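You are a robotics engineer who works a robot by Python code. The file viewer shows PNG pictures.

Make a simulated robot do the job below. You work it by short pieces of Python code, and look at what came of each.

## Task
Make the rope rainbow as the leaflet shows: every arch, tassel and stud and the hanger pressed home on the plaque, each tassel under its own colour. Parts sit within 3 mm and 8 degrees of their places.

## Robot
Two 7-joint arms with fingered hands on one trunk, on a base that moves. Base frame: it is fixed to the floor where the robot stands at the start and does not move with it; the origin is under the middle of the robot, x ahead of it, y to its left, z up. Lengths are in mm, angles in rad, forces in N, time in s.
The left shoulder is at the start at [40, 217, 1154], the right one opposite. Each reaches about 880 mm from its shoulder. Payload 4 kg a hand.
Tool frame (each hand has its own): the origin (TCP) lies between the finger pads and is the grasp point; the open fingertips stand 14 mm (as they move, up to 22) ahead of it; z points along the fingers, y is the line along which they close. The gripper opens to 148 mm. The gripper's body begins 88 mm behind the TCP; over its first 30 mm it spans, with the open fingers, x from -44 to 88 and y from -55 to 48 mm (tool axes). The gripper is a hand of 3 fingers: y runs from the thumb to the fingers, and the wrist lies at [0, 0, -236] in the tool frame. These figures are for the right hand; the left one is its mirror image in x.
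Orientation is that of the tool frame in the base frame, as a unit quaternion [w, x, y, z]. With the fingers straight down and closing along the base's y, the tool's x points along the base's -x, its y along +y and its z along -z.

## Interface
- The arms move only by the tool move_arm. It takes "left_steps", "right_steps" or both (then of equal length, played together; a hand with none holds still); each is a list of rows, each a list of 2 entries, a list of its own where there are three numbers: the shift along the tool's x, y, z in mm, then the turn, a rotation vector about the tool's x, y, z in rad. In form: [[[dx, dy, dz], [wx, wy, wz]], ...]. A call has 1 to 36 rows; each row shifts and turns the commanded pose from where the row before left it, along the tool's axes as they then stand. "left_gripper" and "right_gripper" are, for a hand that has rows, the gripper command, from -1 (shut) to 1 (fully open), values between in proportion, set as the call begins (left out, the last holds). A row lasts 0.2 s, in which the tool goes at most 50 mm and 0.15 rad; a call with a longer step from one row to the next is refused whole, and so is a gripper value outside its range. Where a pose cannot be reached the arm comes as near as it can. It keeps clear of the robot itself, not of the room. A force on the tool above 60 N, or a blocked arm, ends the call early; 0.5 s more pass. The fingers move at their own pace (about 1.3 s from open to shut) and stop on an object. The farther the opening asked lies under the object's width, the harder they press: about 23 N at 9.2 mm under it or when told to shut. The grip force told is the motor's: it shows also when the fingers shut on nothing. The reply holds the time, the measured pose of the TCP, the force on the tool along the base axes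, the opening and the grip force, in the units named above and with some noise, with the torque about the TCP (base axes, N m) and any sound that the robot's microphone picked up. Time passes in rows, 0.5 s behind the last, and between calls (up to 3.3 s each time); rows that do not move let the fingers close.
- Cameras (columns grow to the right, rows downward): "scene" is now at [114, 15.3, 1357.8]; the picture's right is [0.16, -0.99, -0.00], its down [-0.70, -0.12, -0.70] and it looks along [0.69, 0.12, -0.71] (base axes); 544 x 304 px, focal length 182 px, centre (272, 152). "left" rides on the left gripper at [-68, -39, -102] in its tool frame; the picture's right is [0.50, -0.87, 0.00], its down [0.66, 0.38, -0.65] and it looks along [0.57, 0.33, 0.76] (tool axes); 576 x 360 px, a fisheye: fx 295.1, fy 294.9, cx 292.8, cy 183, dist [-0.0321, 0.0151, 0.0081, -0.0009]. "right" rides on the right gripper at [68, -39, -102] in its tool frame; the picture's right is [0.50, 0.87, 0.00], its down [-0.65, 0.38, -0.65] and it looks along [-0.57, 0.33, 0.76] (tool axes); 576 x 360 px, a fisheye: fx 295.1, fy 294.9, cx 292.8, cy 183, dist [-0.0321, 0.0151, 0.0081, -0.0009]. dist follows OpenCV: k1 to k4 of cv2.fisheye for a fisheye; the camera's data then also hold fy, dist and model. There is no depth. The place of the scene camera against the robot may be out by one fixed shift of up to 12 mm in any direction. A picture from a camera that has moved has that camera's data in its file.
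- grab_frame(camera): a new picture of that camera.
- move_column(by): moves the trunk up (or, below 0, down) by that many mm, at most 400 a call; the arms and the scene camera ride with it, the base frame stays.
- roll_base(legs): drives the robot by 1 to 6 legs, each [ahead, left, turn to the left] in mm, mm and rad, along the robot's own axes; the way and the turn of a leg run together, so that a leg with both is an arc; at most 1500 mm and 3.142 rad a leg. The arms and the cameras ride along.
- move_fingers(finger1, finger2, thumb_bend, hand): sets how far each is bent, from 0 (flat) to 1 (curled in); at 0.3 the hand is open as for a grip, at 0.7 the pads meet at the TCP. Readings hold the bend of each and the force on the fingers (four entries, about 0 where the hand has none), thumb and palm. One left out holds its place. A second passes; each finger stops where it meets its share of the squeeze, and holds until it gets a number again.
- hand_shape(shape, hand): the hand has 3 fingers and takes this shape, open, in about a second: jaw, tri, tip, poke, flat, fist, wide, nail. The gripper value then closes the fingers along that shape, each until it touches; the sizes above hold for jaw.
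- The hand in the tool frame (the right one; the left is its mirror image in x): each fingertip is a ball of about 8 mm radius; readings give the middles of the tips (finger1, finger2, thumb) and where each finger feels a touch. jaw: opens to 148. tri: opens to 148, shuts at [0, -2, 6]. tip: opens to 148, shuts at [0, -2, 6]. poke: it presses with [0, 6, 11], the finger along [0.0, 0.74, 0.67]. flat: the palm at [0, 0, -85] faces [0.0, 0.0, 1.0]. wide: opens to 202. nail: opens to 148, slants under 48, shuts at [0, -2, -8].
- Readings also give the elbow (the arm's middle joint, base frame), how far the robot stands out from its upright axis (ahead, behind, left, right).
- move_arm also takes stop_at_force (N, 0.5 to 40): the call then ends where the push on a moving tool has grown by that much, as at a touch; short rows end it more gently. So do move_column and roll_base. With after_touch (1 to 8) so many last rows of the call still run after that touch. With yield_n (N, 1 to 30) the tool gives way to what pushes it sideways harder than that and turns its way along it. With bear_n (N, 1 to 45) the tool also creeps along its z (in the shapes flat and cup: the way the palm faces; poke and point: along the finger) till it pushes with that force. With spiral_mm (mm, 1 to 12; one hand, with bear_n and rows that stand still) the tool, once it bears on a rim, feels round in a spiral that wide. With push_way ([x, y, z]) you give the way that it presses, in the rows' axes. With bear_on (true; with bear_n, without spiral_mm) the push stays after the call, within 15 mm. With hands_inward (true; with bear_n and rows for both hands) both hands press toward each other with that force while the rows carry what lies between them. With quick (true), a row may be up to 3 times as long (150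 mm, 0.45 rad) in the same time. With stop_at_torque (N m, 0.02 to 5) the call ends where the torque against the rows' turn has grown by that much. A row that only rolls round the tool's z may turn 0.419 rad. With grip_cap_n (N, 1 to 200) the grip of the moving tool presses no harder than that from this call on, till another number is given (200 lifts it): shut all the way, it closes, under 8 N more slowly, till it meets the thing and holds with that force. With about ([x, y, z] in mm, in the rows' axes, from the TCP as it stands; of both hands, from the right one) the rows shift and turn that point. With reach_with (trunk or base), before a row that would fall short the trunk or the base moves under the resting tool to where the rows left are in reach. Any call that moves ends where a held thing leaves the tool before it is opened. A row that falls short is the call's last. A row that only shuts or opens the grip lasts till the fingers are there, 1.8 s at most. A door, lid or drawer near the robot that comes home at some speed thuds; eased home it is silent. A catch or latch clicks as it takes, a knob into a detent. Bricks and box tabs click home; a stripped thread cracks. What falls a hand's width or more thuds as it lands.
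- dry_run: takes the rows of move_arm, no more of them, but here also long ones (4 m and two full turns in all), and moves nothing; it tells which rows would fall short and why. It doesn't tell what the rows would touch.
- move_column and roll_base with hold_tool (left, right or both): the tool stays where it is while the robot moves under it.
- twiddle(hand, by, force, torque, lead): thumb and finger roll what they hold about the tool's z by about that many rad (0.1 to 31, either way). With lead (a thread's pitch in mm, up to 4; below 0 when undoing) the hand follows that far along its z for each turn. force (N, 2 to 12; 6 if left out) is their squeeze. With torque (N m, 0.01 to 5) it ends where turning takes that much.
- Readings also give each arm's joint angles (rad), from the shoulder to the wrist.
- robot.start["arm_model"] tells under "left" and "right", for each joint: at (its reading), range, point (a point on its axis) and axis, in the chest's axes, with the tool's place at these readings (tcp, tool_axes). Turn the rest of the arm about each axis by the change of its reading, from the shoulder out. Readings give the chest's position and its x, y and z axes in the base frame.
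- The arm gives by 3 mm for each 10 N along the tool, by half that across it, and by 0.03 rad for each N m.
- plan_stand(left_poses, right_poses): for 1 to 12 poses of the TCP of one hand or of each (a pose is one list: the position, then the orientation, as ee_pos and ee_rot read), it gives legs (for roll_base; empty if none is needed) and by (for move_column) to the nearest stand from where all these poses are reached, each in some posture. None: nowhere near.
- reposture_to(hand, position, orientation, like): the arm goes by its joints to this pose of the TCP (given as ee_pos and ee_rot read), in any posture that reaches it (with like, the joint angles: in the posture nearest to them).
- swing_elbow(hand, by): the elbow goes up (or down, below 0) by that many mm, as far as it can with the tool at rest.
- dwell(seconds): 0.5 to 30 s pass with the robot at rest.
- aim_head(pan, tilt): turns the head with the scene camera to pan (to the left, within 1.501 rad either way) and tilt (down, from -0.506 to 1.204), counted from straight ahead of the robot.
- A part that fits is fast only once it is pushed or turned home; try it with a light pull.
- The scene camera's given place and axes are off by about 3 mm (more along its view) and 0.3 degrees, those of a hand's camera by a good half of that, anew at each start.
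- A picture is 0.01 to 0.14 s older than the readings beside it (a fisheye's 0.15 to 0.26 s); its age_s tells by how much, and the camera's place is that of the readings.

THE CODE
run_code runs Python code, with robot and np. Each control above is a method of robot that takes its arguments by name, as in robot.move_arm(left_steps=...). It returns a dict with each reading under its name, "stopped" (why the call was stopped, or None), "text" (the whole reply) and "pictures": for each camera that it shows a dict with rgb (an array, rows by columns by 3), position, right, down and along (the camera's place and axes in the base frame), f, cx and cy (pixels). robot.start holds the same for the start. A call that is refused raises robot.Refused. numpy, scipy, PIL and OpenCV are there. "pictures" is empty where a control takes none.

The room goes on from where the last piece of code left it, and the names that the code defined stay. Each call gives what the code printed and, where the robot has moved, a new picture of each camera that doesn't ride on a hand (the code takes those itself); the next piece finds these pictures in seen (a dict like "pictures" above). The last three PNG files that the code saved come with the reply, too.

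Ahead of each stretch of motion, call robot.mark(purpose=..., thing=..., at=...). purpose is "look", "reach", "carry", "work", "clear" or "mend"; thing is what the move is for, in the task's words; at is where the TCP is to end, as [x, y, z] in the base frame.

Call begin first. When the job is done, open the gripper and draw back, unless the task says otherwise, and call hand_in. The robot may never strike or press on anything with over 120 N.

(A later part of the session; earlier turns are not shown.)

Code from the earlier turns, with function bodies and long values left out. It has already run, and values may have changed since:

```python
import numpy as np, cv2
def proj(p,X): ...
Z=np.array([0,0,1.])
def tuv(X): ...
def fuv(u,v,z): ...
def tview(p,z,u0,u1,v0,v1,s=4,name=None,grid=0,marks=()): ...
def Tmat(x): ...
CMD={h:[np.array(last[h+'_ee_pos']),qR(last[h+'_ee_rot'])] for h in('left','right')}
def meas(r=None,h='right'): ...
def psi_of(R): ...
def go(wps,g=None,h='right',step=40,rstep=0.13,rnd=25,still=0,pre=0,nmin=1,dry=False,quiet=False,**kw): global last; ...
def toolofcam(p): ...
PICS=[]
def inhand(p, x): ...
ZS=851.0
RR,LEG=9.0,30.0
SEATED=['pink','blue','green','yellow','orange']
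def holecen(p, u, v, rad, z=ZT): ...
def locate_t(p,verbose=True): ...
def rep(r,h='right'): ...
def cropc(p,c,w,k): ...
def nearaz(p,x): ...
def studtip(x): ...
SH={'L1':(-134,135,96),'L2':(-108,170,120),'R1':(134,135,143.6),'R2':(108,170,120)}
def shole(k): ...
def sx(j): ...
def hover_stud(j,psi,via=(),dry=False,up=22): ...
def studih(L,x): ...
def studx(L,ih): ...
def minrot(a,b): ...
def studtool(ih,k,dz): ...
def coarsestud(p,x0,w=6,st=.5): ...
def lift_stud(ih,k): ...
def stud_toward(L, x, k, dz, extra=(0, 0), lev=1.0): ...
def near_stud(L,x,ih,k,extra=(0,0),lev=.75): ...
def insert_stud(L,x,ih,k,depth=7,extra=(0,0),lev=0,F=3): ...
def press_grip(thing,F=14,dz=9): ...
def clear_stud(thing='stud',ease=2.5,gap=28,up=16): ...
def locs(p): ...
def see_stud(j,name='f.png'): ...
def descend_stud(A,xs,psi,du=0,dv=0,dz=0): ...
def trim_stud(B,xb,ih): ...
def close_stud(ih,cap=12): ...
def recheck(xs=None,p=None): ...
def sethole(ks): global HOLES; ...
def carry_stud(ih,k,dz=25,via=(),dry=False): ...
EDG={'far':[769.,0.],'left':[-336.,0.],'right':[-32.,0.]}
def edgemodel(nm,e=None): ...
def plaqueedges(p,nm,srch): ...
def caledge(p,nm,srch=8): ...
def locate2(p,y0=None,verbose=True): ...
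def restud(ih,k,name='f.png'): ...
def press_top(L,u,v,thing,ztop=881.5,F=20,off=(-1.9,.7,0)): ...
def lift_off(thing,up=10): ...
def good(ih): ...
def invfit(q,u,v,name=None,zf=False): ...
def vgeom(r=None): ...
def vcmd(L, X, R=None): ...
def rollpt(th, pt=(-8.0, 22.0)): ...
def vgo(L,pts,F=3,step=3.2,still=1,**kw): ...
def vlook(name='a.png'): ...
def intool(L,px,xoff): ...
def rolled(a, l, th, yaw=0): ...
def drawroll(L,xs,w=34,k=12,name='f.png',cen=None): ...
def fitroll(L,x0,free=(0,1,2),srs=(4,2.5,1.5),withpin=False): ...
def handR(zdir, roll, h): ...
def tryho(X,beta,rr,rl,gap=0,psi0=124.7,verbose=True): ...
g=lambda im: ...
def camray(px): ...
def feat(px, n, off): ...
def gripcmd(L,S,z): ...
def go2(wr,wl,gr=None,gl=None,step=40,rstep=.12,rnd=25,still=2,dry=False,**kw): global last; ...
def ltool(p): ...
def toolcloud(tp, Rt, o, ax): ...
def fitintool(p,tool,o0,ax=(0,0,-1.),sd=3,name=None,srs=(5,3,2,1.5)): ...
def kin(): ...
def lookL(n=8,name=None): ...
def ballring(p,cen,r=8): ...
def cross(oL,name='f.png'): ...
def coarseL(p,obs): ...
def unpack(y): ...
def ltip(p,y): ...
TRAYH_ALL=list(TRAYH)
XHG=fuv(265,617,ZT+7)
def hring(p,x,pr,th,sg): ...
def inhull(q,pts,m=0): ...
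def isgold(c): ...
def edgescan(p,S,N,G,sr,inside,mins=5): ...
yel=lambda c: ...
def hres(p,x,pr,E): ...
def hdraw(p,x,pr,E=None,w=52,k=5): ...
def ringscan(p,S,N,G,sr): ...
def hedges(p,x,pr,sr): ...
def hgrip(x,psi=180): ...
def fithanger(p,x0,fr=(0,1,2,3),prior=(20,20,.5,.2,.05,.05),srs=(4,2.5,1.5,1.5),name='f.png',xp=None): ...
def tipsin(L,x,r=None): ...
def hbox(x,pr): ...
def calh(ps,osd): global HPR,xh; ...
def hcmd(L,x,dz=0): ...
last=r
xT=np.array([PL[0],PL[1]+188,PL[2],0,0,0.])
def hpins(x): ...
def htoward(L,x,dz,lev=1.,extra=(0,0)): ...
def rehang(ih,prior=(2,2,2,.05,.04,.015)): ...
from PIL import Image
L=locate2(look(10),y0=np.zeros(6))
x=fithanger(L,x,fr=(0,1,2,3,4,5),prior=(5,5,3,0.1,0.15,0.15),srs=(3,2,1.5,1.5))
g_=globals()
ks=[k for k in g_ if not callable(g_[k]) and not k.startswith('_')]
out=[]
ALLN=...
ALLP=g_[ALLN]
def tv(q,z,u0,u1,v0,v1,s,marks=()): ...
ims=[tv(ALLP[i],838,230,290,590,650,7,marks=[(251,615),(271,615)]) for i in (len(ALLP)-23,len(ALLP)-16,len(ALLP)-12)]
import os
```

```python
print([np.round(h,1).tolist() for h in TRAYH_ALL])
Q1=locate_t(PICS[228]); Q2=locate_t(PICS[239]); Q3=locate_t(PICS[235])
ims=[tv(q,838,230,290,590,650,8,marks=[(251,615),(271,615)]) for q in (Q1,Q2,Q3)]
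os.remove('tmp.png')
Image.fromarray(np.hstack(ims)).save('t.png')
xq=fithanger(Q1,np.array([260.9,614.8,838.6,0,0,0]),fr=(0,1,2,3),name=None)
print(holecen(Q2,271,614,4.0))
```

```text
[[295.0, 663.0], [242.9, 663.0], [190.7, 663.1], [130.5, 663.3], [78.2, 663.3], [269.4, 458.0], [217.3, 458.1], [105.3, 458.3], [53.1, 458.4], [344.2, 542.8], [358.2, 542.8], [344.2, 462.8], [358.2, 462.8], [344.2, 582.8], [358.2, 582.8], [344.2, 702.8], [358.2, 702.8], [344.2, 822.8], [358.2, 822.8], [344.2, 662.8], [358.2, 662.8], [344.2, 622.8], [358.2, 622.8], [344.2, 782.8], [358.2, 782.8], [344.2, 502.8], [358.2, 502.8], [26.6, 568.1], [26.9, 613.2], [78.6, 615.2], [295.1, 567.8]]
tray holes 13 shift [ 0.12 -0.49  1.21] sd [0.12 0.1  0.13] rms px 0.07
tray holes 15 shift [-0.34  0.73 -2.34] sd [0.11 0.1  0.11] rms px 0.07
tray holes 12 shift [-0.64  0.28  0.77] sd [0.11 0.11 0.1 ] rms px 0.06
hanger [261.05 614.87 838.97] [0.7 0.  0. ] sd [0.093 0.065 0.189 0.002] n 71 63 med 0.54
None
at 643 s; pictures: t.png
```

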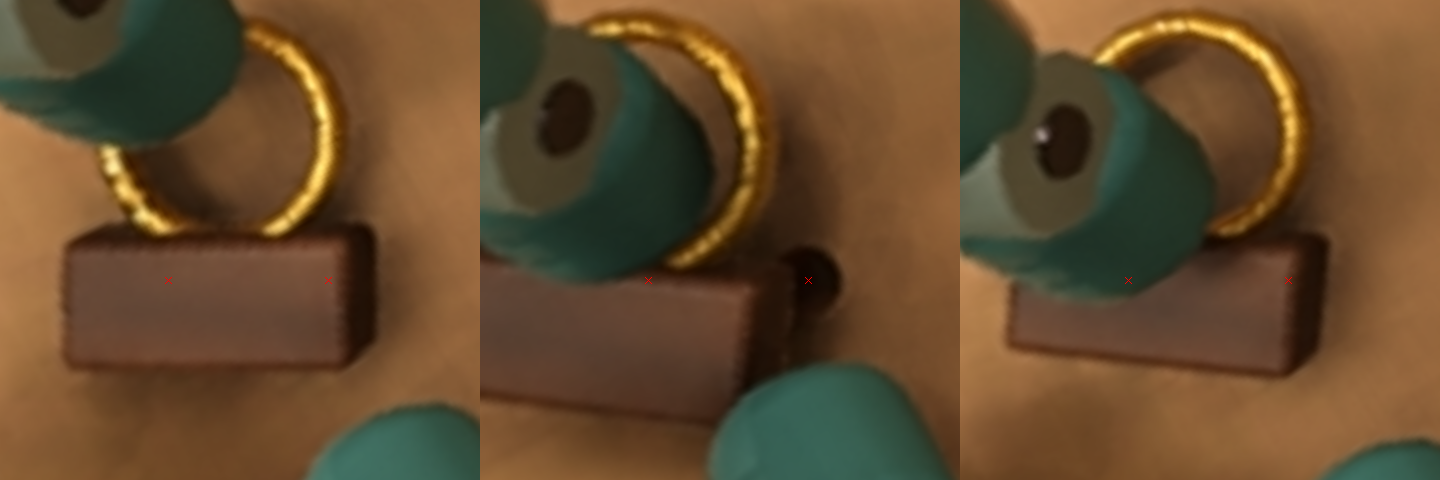

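```python
import cv2
def ray_tool(px):
    K=np.array([[295.1,0,292.8],[0,294.9,183],[0,0,1]]);D=np.array([-0.0321,0.0151,0.0081,-0.0009])
    xy=cv2.fisheye.undistortPoints(np.array([[px]],float),K,D)[0,0]
    r_=np.array([0.5,0.87,0]);dn=np.array([-0.65,0.38,-0.65]);al=np.array([-0.57,0.33,0.76])
    v=xy[0]*r_+xy[1]*dn+al
    return v/np.linalg.norm(v)
C0t=np.array([68,-39,-102.])
def hit(px,n,c):
    v=ray_tool(px); t=(c-n@C0t)/(n@v); return C0t+t*v
for nm,px,off in (('thumb distal',(257,150.5),8),('thumb knuckle',(180,163),10)):
    print(nm,hit(px,np.array([1.,0,0]),off).round(1))
n1=np.array([0.5,-0.866,0]);e1=np.array([0.866,0.5,0])
for nm,px,off in (('f1 distal',(361,126),8),('f1 knuckle',(423,158),10)):
    X=hit(px,n1,off); print(nm,X.round(1),'radial',round(X@e1,1))
print(last['right_fingertips'], last['right_bend'])
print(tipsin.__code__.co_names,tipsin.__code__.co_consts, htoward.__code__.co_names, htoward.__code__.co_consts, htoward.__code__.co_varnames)
```

```text
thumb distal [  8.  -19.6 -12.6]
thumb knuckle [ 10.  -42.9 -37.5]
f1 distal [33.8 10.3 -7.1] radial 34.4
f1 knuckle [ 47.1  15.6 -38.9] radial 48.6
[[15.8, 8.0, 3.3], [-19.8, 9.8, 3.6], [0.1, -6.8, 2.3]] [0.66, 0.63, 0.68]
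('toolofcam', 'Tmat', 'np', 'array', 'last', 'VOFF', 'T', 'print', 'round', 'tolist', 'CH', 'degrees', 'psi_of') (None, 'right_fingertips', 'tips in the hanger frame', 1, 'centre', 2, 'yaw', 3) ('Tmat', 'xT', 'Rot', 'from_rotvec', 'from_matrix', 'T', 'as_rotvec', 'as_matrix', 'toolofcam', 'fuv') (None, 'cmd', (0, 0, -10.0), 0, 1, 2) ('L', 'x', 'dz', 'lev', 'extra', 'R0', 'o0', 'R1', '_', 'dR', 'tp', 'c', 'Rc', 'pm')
at 643 s; pictures: none, as the robot has not moved
```

```python
Lg,xG=L,x.copy(); IHG=inhand(L,x)
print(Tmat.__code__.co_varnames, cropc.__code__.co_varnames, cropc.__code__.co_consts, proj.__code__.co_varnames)
def pinpic(L,x,w=40,k=14,gam=0.55,name='f.png',draw=True,zs=840.6):
    R_,o_=Tmat(x)
    cen=proj(L,(o_+R_@np.array([0,3,-4.]))[None])[0]
    c0=np.round(cen).astype(int)
    sub=np.asarray(L['rgb'],float)[c0[1]-w:c0[1]+w,c0[0]-w:c0[0]+w]
    im=cv2.resize(sub,None,fx=k,fy=k,interpolation=cv2.INTER_CUBIC)
    im=(255*(np.clip(im,0,255)/255)**gam).astype(np.uint8)
    def dot(X,col):
        for q in proj(L,X):
            cv2.circle(im,(int(round((q[0]-c0[0]+w+0.5)*k)),int(round((q[1]-c0[1]+w+0.5)*k))),1,col,-1)
    th=np.linspace(0,2*np.pi,24,endpoint=False)
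    if draw:
        for s in (-10,10):
            dot(np.array([o_+R_@np.array([s+2.5*np.cos(t),2.5*np.sin(t),-9.4]) for t in th]),(0,255,255))
            dot(np.array([fuv(xT[0]+s+3*np.cos(t),xT[1]+3*np.sin(t),zs) for t in th]),(255,0,0))
        dot(np.array([o_+R_@np.array([t,8,0]) for t in np.linspace(-17,17,35)]),(0,255,0))
    Image.fromarray(im).save(name); return im
_=pinpic(L,x)
```

```text
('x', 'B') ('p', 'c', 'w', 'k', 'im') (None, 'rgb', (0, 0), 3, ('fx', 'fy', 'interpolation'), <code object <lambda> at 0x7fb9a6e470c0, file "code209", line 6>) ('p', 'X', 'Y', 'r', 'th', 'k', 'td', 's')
at 643 s; pictures: f.png
```

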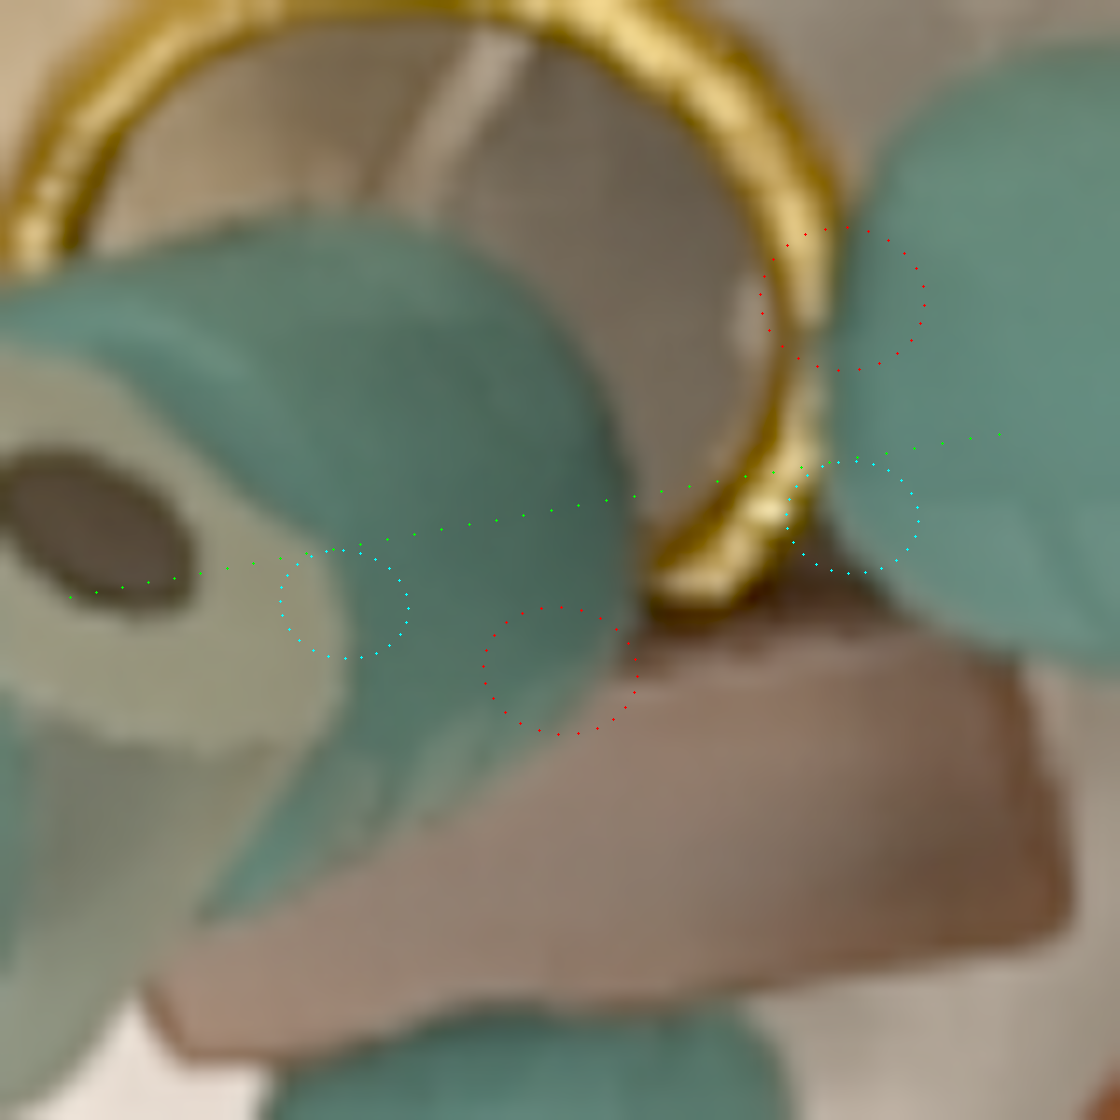

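```python
S=robot.grab_frame(camera='scene')['pictures']['scene']
im=Image.fromarray(S['rgb']).crop((195,60,345,200)).resize((1200,1120),Image.BICUBIC); im.save('s.png')
def sray(S,px):
    v=np.array(S['along'])+np.array(S['right'])*(px[0]-S['cx'])/S['f']+np.array(S['down'])*(px[1]-S['cy'])/S['f']
    o=tuv(np.array(S['position'])); return o, tuv(np.array(S['position'])+v)-o
# leaflet corner in hand picture
tp,Rt=toolofcam(L)
v=Rt@ray_tool((140,11)); o=tuv(np.array(L['position'])); dv=tuv(np.array(L['position'])+v)-o
for z in (815,820,825,830): print(z,(o+dv*(z-o[2])/dv[2]).round(0))
v=Rt@ray_tool((10,16)); dv=tuv(np.array(L['position'])+v)-o
print((o+dv*(822-o[2])/dv[2]).round(0))
o,dv=sray(S,(224.5,75.5))
for vv in (870,900,930,960): print(vv,(o+dv*(vv-o[1])/dv[1]).round(0))
```

```text
815 [-168.  875.  815.]
820 [-167.  872.  820.]
825 [-165.  870.  825.]
830 [-163.  867.  830.]
[-207.  990.  822.]
870 [-149.  870. 1160.]
900 [-152.  900. 1146.]
930 [-155.  930. 1131.]
960 [-158.  960. 1117.]
at 643 s; pictures: s.png
```

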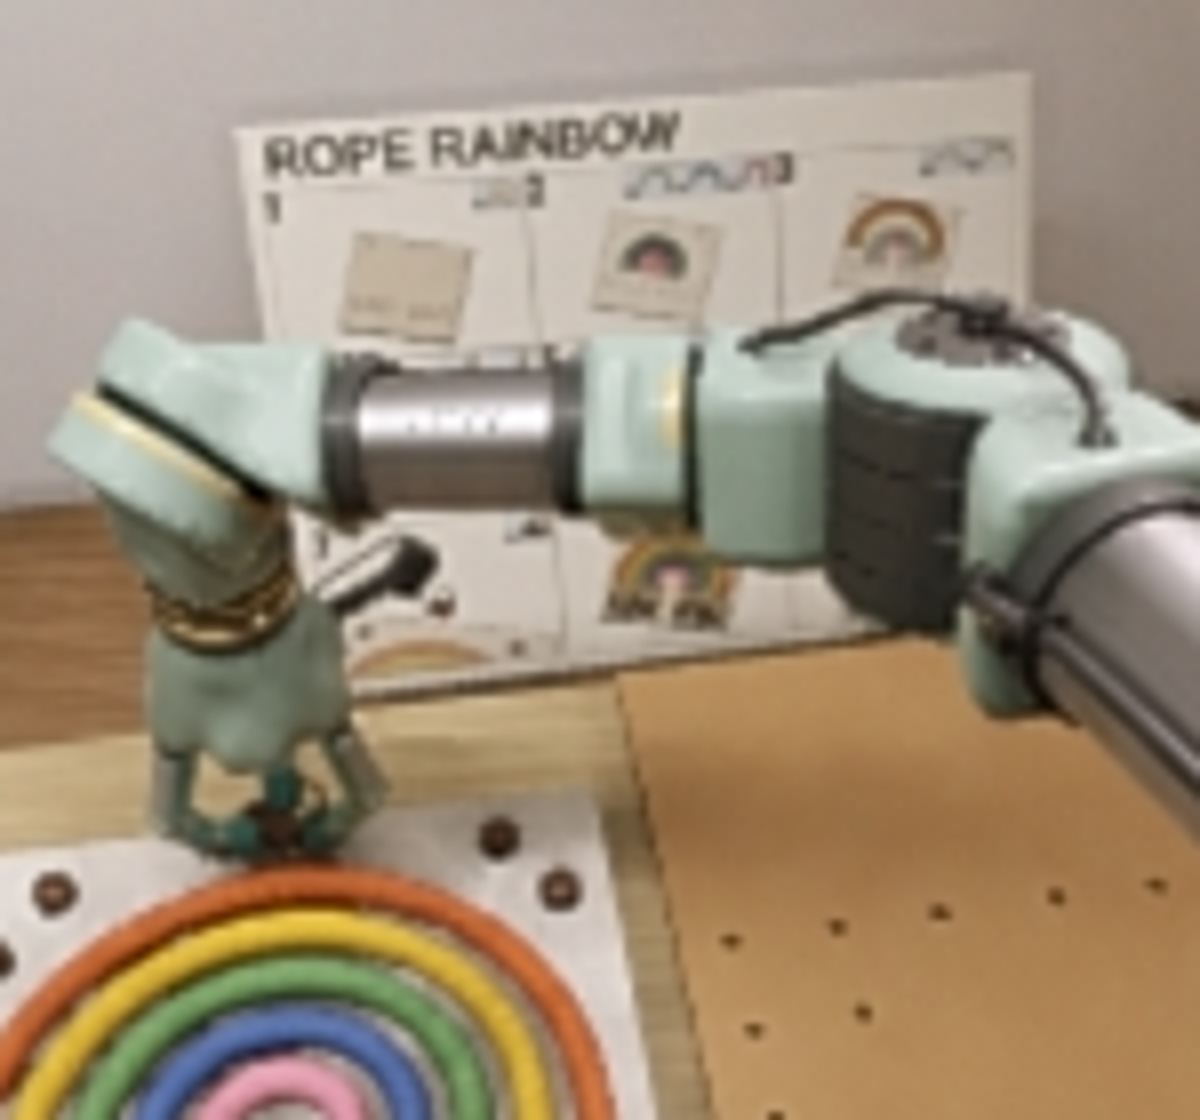

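```python
def sproj(S,X):
    Y=np.array(X)-np.array(S['position']); z=Y@np.array(S['along'])
    return np.array([S['cx']+S['f']*(Y@np.array(S['right']))/z,S['cy']+S['f']*(Y@np.array(S['down']))/z])
print((sproj(S,L['position'])-[195,60])*8+4)
P,R=meas()
for t in ([0,0,0],[0,0,-236],[68,-39,-130],[90,-52,-130],[100,-58,-140]):
    print(t,((sproj(S,P+R@np.array(t,float))-[195,60])*8+4).round(0))
Pn,Rn=htoward(Lg,xG,12.5,1.0,(0,0))
print(tuv(Pn),np.degrees(psi_of(Rn)),Rn[:,2], hpins(xG))
for t in ([68,-39,-102],[90,-52,-130],[100,-58,-140],[88,-55,-88]):
    print(t,tuv(Pn+Rn@np.array(t,float)).round(0))
```

```text
[400.45310596 596.63720775]
[0, 0, 0] [288. 814.]
[0, 0, -236] [187. 459.]
[68, -39, -130] [394. 561.]
[90, -52, -130] [440. 535.]
[100, -58, -140] [459. 508.]
[-180.55368414  760.22263851  882.32868538] 225.85234198054692 [ 0.04316668  0.06917587 -0.99667012] [[-1.96595965  8.58383358 -1.73105749]
 [-7.78159215 -5.51237082 -2.04845335]]
[68, -39, -102] [-156.  830.  988.]
[90, -52, -130] [-148.  853. 1017.]
[100, -58, -140] [-145.  863. 1027.]
[88, -55, -88] [-154.  856.  975.]
at 643 s; pictures: none, as the robot has not moved
```

```python
P,R=CMD['right']; print(tuv(np.array(P)), np.degrees(psi_of(np.array(R))))
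Pn,Rn=htoward(Lg,xG,2.0,1.0,(-0.3,0))
print(tuv(Pn))
robot.mark(purpose='mend',thing='hanger',at=Pn.tolist())
r=go([(np.array(P)+4.5*Z,R),(Pn+0.5*Z,Rn)],step=8,rstep=0.11,rnd=2,still=1)
print(last['right_touch'],last['right_finger forces'])
Lh,xH,IHH2=rehang(IHG,prior=(2,2,2,0.05,0.05,0.05))
tipsin(Lh,xH)
```

```text
[-179.21595077  756.00755485  867.8       ] 180.95488226110135
[-180.85368414  760.22263851  871.82868538]
t=645.1 stop= uvz=[-180.7  761.4  871.7] psi=225.7 zax=[-0.059  0.061 -0.996] F=[-0.6 -0.5 -0.8] gap=20.7 grip=10.6 ff=[1.7, 8.7, 0.1, 0.0, 7.9, 0.1] tips=[[17.3, 8.6, 3.9], [-19.2, 9.8, 4.3], [0.2, -6.7, 4.1]]  []
[[11.3, 8.6, 3.6], [-15.6, 6.3, 4.1], [-3.4, -3.7, 5.2]] [1.7, 8.7, 0.1, 0.0, 7.9, 0.1]
cam-tool [-181.5  761.5  870.5] -meas [-0.8  0.1 -1.2] -cmd [-0.6  1.3 -1.8] rot-cmd [-0.0012  0.0079 -0.0013]
locate2 holes 0 arch [48, 71, 137, 192, 262] edges [32, 21] shift [0.44 3.72 0.24] rot [ 0.0001 -0.0007  0.0022] sd [0.16 0.36 0.24]
hanger [-184.53  756.17  851.38] [ 2.7 -2.   0.7] sd [0.091 0.257 0.252 0.005 0.013 0.008] n 32 70 med 0.66
in-hand change [ 0.35  0.67 -0.92] [ 3.  -2.1  0.3] pins off [[-0.75, 1.31, -0.4], [-0.77, 2.26, -0.63]]
tips in the hanger frame [[21.4, 12.6, 9.4], [-4.4, -13.2, 7.6], [-1.5, 12.0, 10.2]] centre [ 3.35  6.02 19.51] yaw 223.1
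at 645 s; pictures: scene, f.png
```

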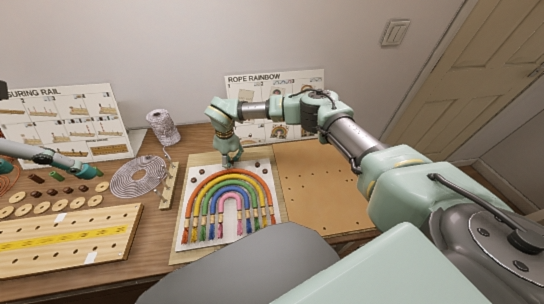

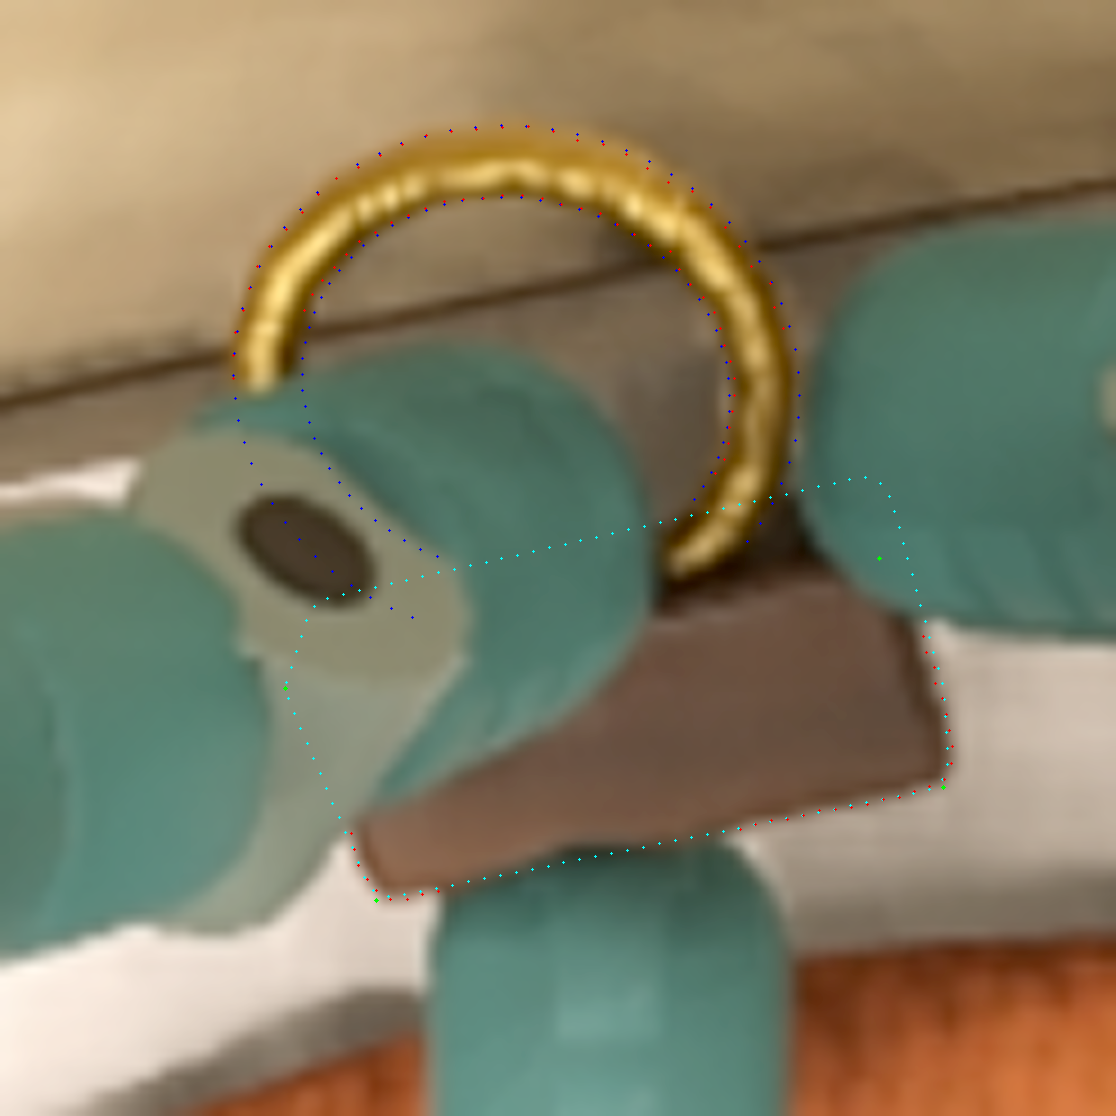

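```python
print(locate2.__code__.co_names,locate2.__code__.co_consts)
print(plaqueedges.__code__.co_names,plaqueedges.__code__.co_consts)
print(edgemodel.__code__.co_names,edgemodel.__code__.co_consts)
im=cv2.resize(np.clip(Lh['rgb'],0,255).astype(np.uint8),None,fx=2.5,fy=2.5,interpolation=cv2.INTER_CUBIC)
def dots(im,L,X,col,k=2.5):
    for q in proj(L,np.array(X)):
        cv2.circle(im,(int(round((q[0]+0.5)*k)),int(round((q[1]+0.5)*k))),1,col,-1)
dots(im,Lh,[fuv(u,769.2,841.9) for u in range(-360,0,6)],(255,0,0))
dots(im,Lh,[fuv(*shole(k)[:2],841.9) if len(shole(k))==2 else fuv(shole(k)[0],shole(k)[1],841.9) for k in range(4)],(0,255,0))
print([shole(k) for k in range(4)])
Image.fromarray(im).save('r.png')
```

```text
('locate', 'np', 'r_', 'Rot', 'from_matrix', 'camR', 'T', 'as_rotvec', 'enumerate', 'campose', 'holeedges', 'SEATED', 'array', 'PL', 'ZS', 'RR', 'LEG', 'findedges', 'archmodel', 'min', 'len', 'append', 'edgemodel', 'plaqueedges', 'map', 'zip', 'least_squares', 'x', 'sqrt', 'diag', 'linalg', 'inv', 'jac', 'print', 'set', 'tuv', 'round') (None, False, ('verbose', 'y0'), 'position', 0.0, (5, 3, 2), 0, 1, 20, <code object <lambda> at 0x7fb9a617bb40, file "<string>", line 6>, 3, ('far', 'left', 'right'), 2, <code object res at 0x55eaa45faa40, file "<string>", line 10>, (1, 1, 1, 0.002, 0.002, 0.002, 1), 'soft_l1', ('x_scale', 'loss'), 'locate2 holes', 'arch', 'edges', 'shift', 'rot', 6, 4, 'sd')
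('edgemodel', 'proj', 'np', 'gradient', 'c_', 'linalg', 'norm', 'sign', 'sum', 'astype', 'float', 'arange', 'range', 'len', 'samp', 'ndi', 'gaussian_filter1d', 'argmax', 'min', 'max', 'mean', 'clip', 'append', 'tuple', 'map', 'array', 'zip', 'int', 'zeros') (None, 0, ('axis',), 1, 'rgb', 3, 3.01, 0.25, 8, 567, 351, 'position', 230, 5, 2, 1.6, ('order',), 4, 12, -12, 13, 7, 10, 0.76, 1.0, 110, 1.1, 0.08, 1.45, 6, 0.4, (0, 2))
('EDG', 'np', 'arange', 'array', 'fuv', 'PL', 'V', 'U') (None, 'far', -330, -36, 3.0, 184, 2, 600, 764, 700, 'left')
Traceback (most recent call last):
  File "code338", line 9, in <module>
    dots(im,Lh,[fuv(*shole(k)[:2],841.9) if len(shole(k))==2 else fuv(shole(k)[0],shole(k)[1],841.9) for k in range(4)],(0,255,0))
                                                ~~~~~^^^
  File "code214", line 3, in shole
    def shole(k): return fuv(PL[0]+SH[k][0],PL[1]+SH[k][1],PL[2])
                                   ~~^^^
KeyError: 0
at 645 s; pictures: none, as the robot has not moved
```

```python
print(SH,EDG,SEATED,ZS,RR,LEG)
dots(im,Lh,[shole(k) for k in SH],(0,255,0))
for nm in ('left','right'):
    e=edgemodel(nm); 
    try: dots(im,Lh,e[0],(255,0,255))
    except Exception as ex: print(ex)
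Image.fromarray(im).save('r.png')
```

```text
{'L1': (-134, 135, 96), 'L2': (-108, 170, 120), 'R1': (134, 135, 143.6), 'R2': (108, 170, 120)} {'far': [769.2, 0.001], 'left': [-343.92, 0.0], 'right': [np.float64(-24.108124993219626), np.float64(-0.002344931714173193)]} ['pink', 'blue', 'green', 'yellow', 'orange'] 851.0 9.0 30.0
operands could not be broadcast together with shapes (1,55) (3,) 
operands could not be broadcast together with shapes (1,55) (3,)
at 645 s; pictures: r.png
```

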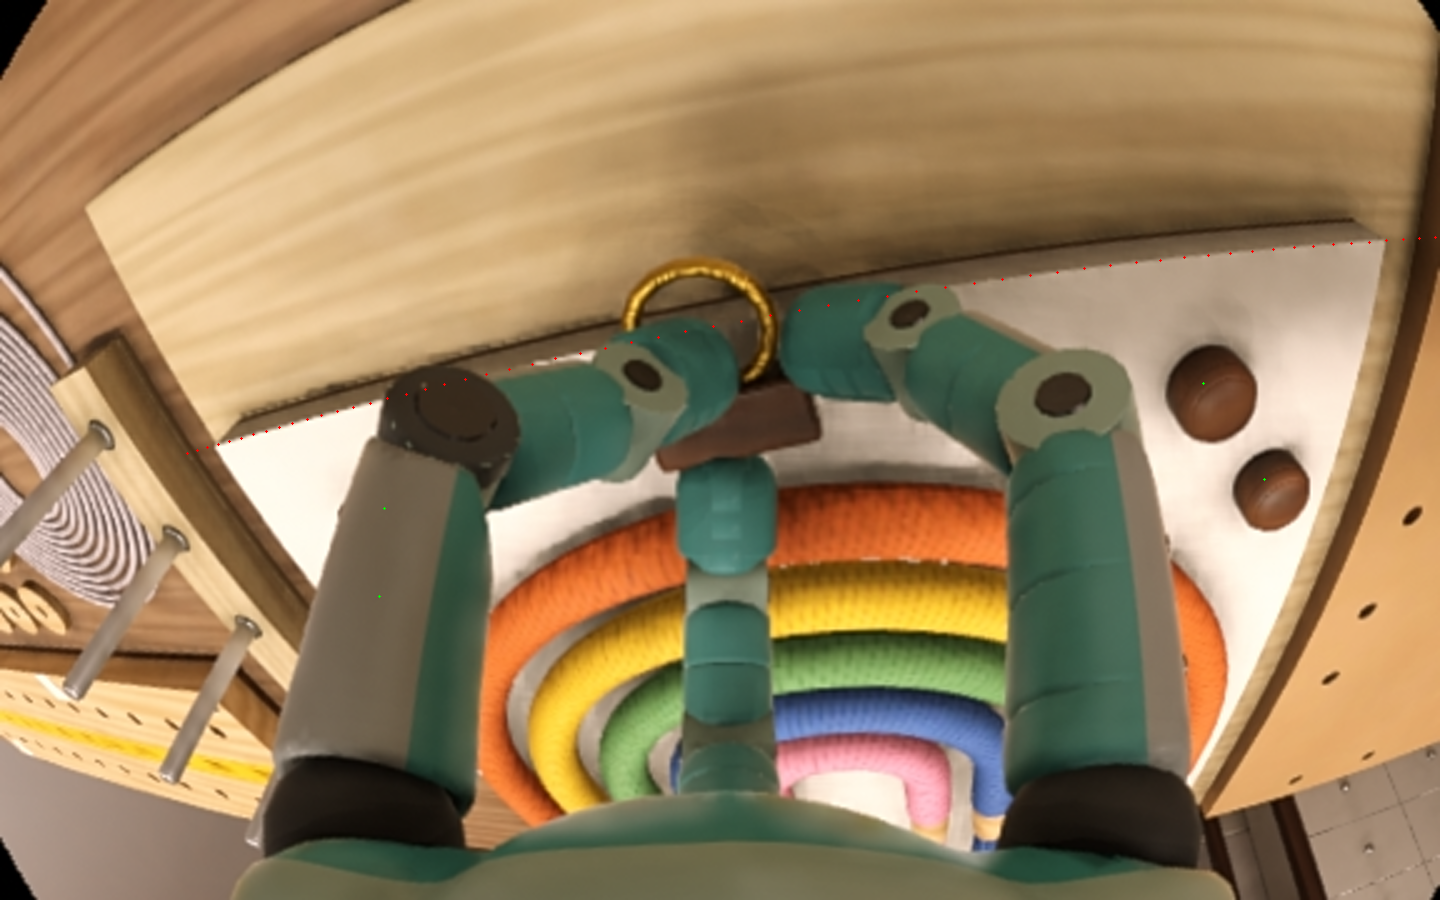

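```python
Pn,Rn=htoward(Lh,xH,-0.5,0.9,(-0.2,0))
P,R=CMD['right']; print(tuv(np.array(P)),tuv(Pn),np.degrees(psi_of(Rn)),Rn[:,2])
robot.mark(purpose='carry',thing='hanger',at=(Pn-5*Z).tolist())
r=go([(Pn,Rn)],step=3,rstep=0.05,still=1)
print(last['right_touch'],last['right_finger forces'])
Li,xI,IHI=rehang(IHH2,prior=(2,2,2,0.05,0.05,0.05))
```

```text
[-180.85368414  760.22263851  872.32868538] [-180.19327622  757.36073898  872.65488085] 223.53366234674832 [ 0.07827792  0.06696408 -0.99468004]
t=646.5 stop= uvz=[-180.9  757.7  872. ] psi=223.5 zax=[-0.041  0.096 -0.995] F=[-0.  -0.4  0. ] gap=20.1 grip=11.1 ff=[1.8, 9.6, 0.0, 0.1, 8.9, 0.0] tips=[[17.3, 8.6, 3.9], [-19.2, 9.8, 4.3], [0.2, -6.7, 4.1]]  []
[[11.4, 8.9, 3.2], [-15.8, 5.7, 4.0], [-3.5, -4.8, 4.6]] [1.8, 9.6, 0.0, 0.1, 8.9, 0.0]
cam-tool [-180.7  758.6  870.1] -meas [ 0.2  0.9 -1.9] -cmd [-0.5  1.2 -2.5] rot-cmd [-0.0007  0.0027 -0.0011]
locate2 holes 0 arch [67, 72, 121, 187, 317] edges [34, 23] shift [0.29 2.92 2.07] rot [ 0.0003 -0.0009  0.003 ] sd [0.17 0.35 0.24]
hanger [-183.46  753.23  852.68] [-0.1 -0.2 -1.8] sd [0.088 0.227 0.254 0.005 0.011 0.007] n 30 72 med 0.73
in-hand change [0.41 0.06 0.21] [-0.5 -0.  -1.5] pins off [[0.72, -0.82, 0.48], [0.71, -0.87, 1.09]]
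at 647 s; pictures: scene, f.png
```

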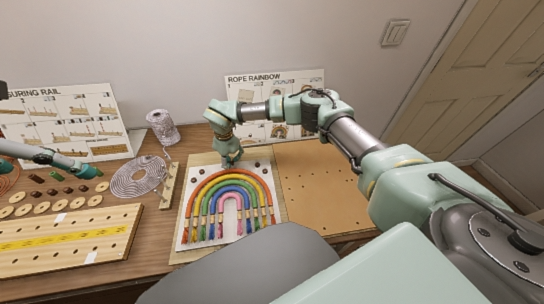

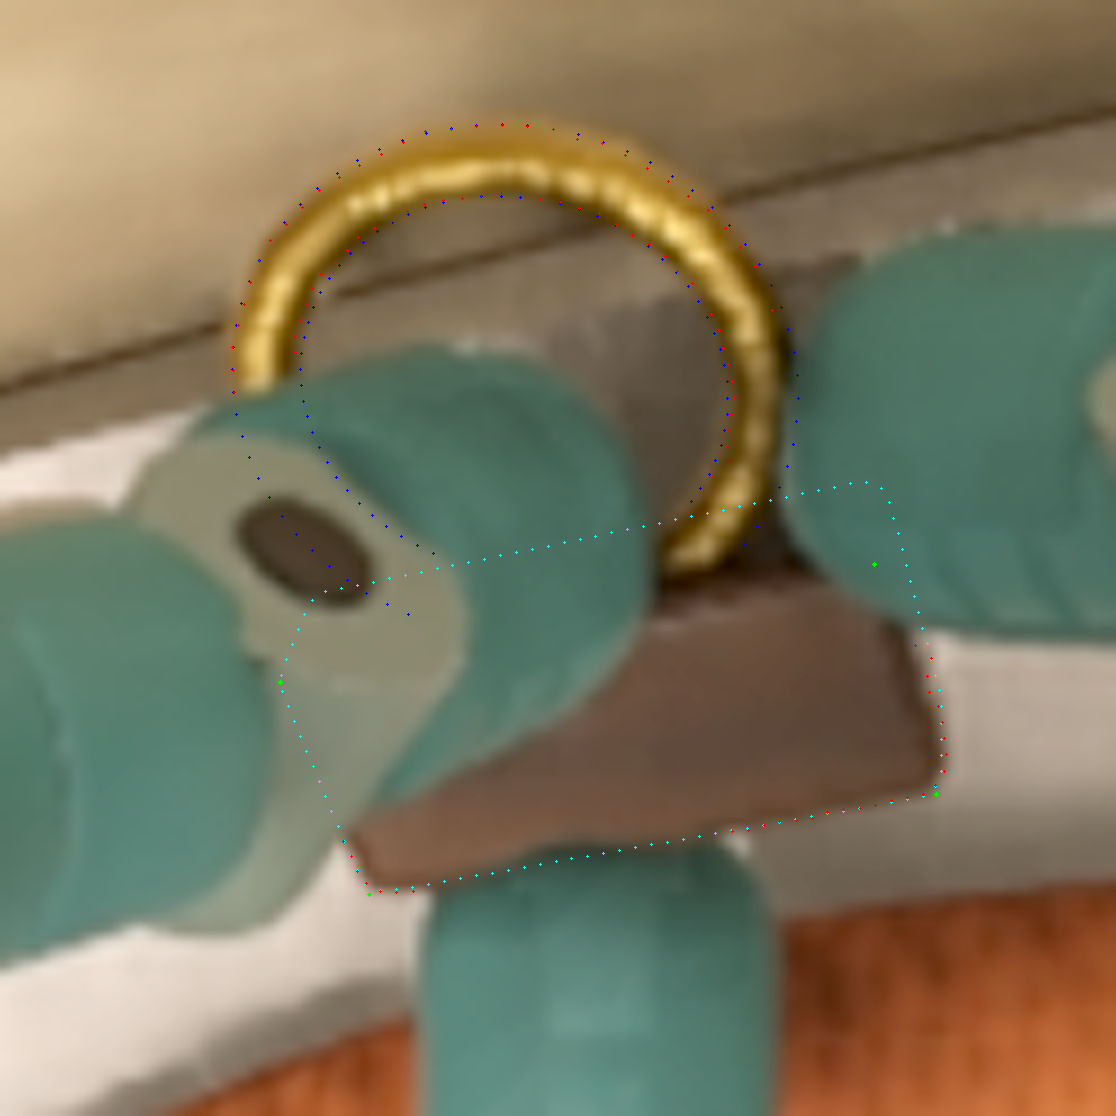

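```python
P,R=CMD['right']; P=np.array(P)
P1=P+(fuv(-0.8,0.8,-0.8)-fuv(0,0,0)); P2=P1-6*Z
robot.mark(purpose='carry',thing='hanger',at=P2.tolist())
r=go([(P1,R),(P2,R)],step=3,rnd=0.3,stop_at_force=3,still=0)
CMD['right'][1]=R
print(last['right_touch'],last['right_finger forces'])
Lj,xJ,IHJ=rehang(IHI,prior=(2,2,2,0.05,0.05,0.05))
```

```text
t=648.1 stop=stopped in row 4 (right hand): the force on the tool changed by as muc uvz=[-181.6  758.4  866.6] psi=223.6 zax=[-0.04   0.094 -0.995] F=[0.6 0.3 1.5] gap=21.0 grip=13.2 ff=[2.9, 13.5, 0.1, 0.1, 10.7, 0.1] tips=[[16.1, 7.7, 2.8], [-19.2, 9.8, 4.3], [0.3, -6.5, 2.7]]  []
[[12.1, 8.3, 4.0], [-15.6, 5.7, 4.6], [-2.8, -3.8, 5.0]] [2.9, 13.5, 0.1, 0.1, 10.7, 0.1]
cam-tool [-181.3  758.3  865.8] -meas [ 0.3 -0.1 -0.8] -cmd [ 0.3 -0.1 -0.8] rot-cmd [-0.0045  0.0012  0.0003]
locate2 holes 0 arch [48, 61, 107, 173, 311] edges [27, 24] shift [0.21 3.99 0.21] rot [ 0.0005 -0.0001  0.0017] sd [0.17 0.32 0.23]
hanger [-184.77  753.56  846.3 ] [-1.4 -1.3 -1.2] sd [0.094 0.245 0.27  0.005 0.012 0.007] n 31 69 med 0.71
in-hand change [-0.43 -0.47 -0.27] [-1.3 -0.9  0.6] pins off [[-0.69, -0.48, -5.81], [-0.7, -0.96, -5.38]]
at 648 s; pictures: scene, f.png
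```

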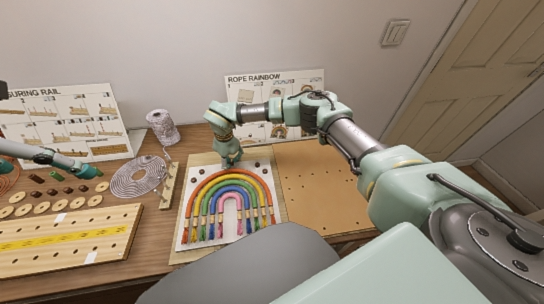

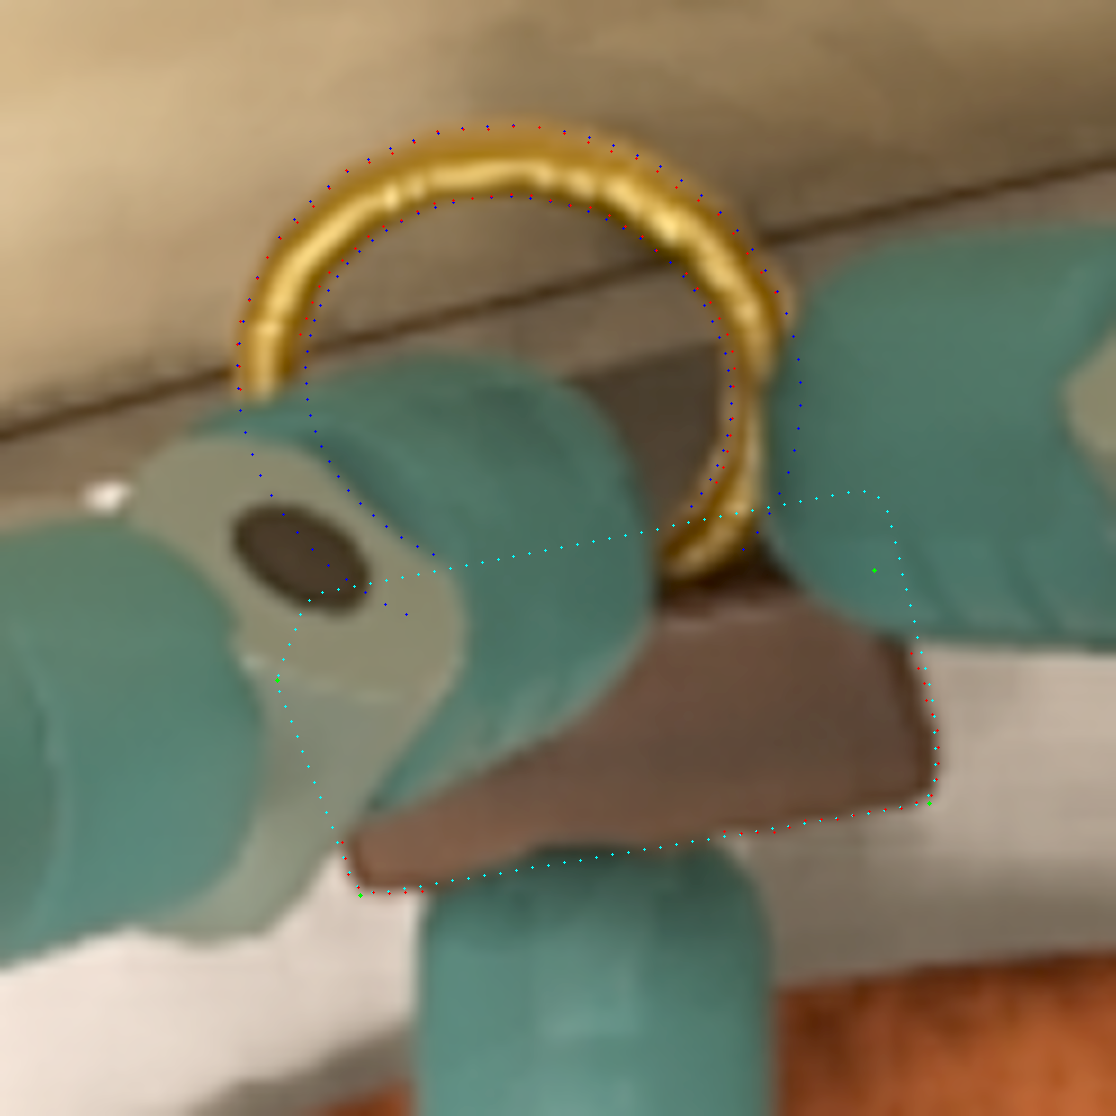

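```python
P,R=CMD['right']; P=np.array(P)
P2=P-5*Z
robot.mark(purpose='work',thing='hanger',at=P2.tolist())
r=go([(P2,R)],step=2.5,stop_at_force=3.5,still=0)
CMD['right'][1]=R
print(last['right_touch'],last['right_finger forces'],last['right_moment'])
Lk,xK,IHK=rehang(IHJ,prior=(2,2,2,0.05,0.05,0.05))
tipsin(Lk,xK)
```

```text
t=649.3 stop=stopped in row 3 (right hand): the force on the tool changed by as muc uvz=[-181.8  758.7  866.4] psi=223.4 zax=[-0.041  0.092 -0.995] F=[1.6 0.7 1.3] gap=21.0 grip=13.3 ff=[3.2, 15.7, 0.0, 0.0, 10.4, 0.1] tips=[[15.4, 8.3, 2.8], [-19.2, 9.8, 4.3], [0.3, -6.5, 2.7]]  []
[[10.6, 9.3, 3.8], [-16.4, 6.3, 4.2], [-2.8, -3.9, 5.1]] [3.2, 15.7, 0.0, 0.0, 10.4, 0.1] [0.0, 0.13, 0.0]
cam-tool [-181.2  758.2  865.2] -meas [ 0.6 -0.5 -1.2] -cmd [ 0.6 -0.5 -1.2] rot-cmd [-0.0051  0.0003 -0.0008]
locate2 holes 0 arch [46, 59, 106, 166, 309] edges [27, 24] shift [0.03 4.54 0.44] rot [-0.001   0.0015  0.0027] sd [0.18 0.35 0.25]
hanger [-184.91  753.48  846.03] [-2.4 -2.5 -1.7] sd [0.091 0.253 0.27  0.005 0.013 0.007] n 29 71 med 0.74
in-hand change [ 0.02 -0.32  0.03] [-1.  -1.1 -0.5] pins off [[-0.75, -0.6, -6.15], [-0.78, -1.42, -5.55]]
tips in the hanger frame [[19.5, 12.7, 10.4], [-3.7, -12.9, 7.3], [-1.5, 12.0, 12.1]] centre [ 3.54  6.19 19.7 ] yaw 226.0
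at 649 s; pictures: scene, f.png
```

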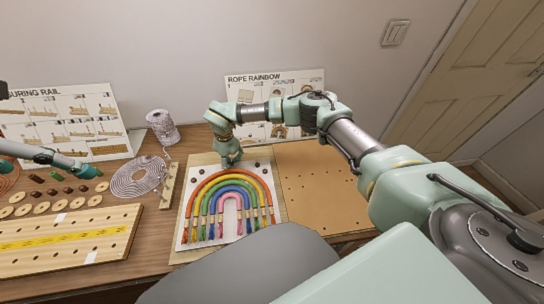

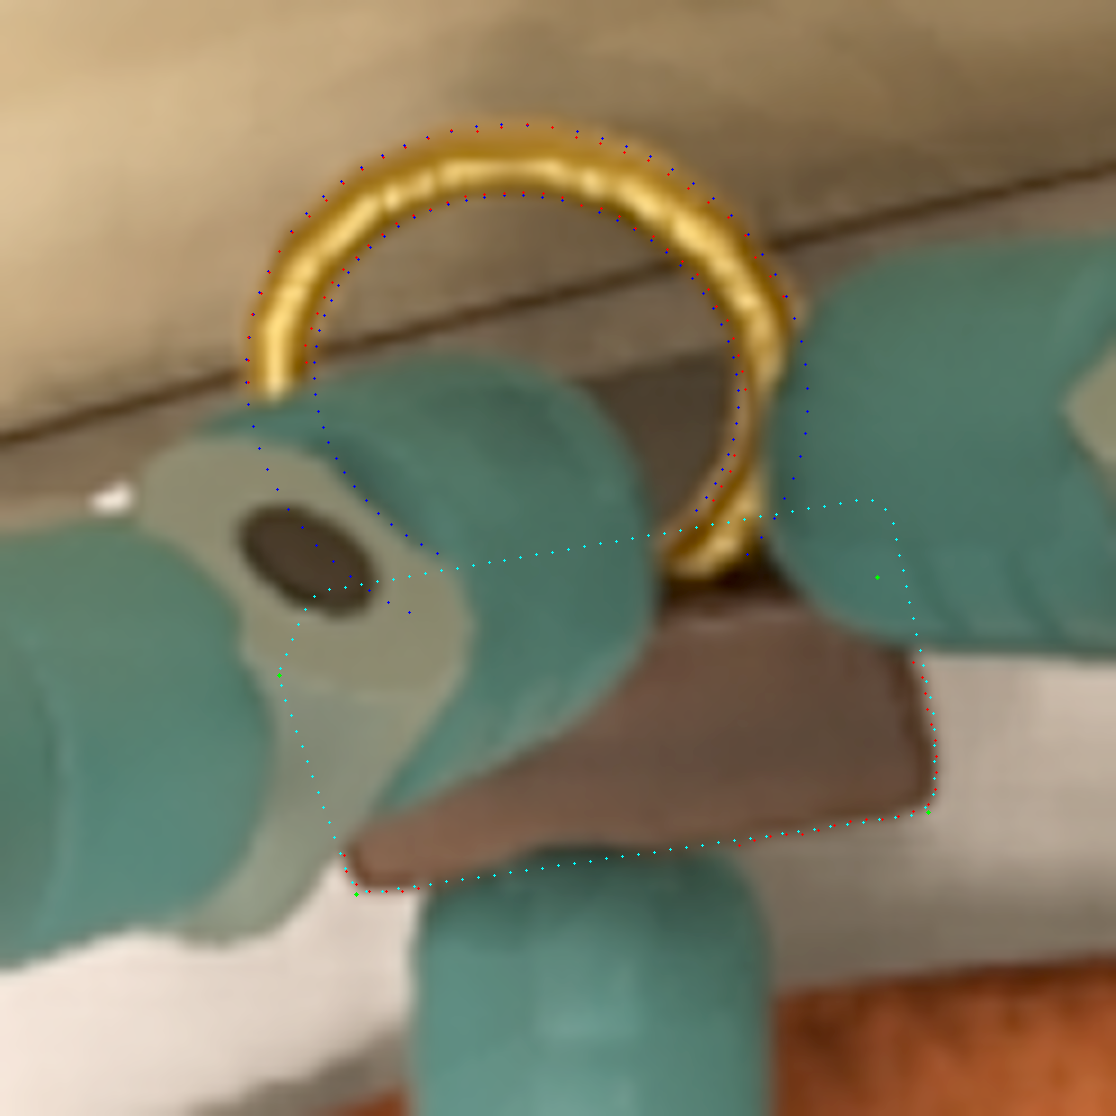

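```python
print(last['right_bend'])
robot.mark(purpose='clear',thing='hanger',at=(np.array(CMD['right'][0])+14*Z).tolist())
r=robot.move_fingers(finger1=0.63,thumb_bend=0.655,hand='right'); last=r
rep(r)
print(last.get('right_touch'),last['right_finger forces'],last['right_moment'],last['right_bend'])
Ll,xL,IHL_=rehang(IHK,prior=(2,2,4,0.05,0.08,0.08))
tipsin(Ll,xL)
```

```text
[0.66, 0.63, 0.68]
t=650.4 stop= uvz=[-181.4  758.7  866.4] psi=223.5 zax=[-0.04   0.094 -0.995] F=[ 0.1 -0.   1.3] gap=14.5 grip=0.9 ff=[0.0, 1.4, 0.0, 0.0, 0.1, 0.0] tips=[[19.1, 11.2, 4.1], [-20.8, 8.8, 2.6], [0.1, -12.8, 2.8]]  []
[None, [-37.0, 20.8, -2.2], None] [0.0, 1.4, 0.0, 0.0, 0.1, 0.0] [0.02, 0.04, -0.02] [0.63, 0.63, 0.66]
cam-tool [-182.2  759.6  865.2] -meas [-0.8  0.9 -1.2] -cmd [-0.4  0.8 -1.2] rot-cmd [-0.0024  0.0004 -0.0014]
locate2 holes 0 arch [45, 63, 108, 176, 314] edges [19, 24] shift [1.17 3.11 0.58] rot [-0.0001  0.0009  0.0037] sd [0.17 0.35 0.23]
hanger [-184.19  752.74  847.11] [  0.8 -22.2 -11.8] sd [0.213 0.97  0.597 0.015 0.104 0.023] n 24 24 med 0.57
in-hand change [ 0.43 -0.8   1.03] [  3.2 -19.9 -10. ] pins off [[1.99, -5.88, -5.74], [1.55, -4.06, -1.97]]
tips in the hanger frame [[26.2, 9.3, 7.3], [-6.0, -14.4, 4.5], [-2.5, 12.4, 17.8]] centre [ 6.92  0.08 19.  ] yaw 222.8
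at 650 s; pictures: scene, f.png
```

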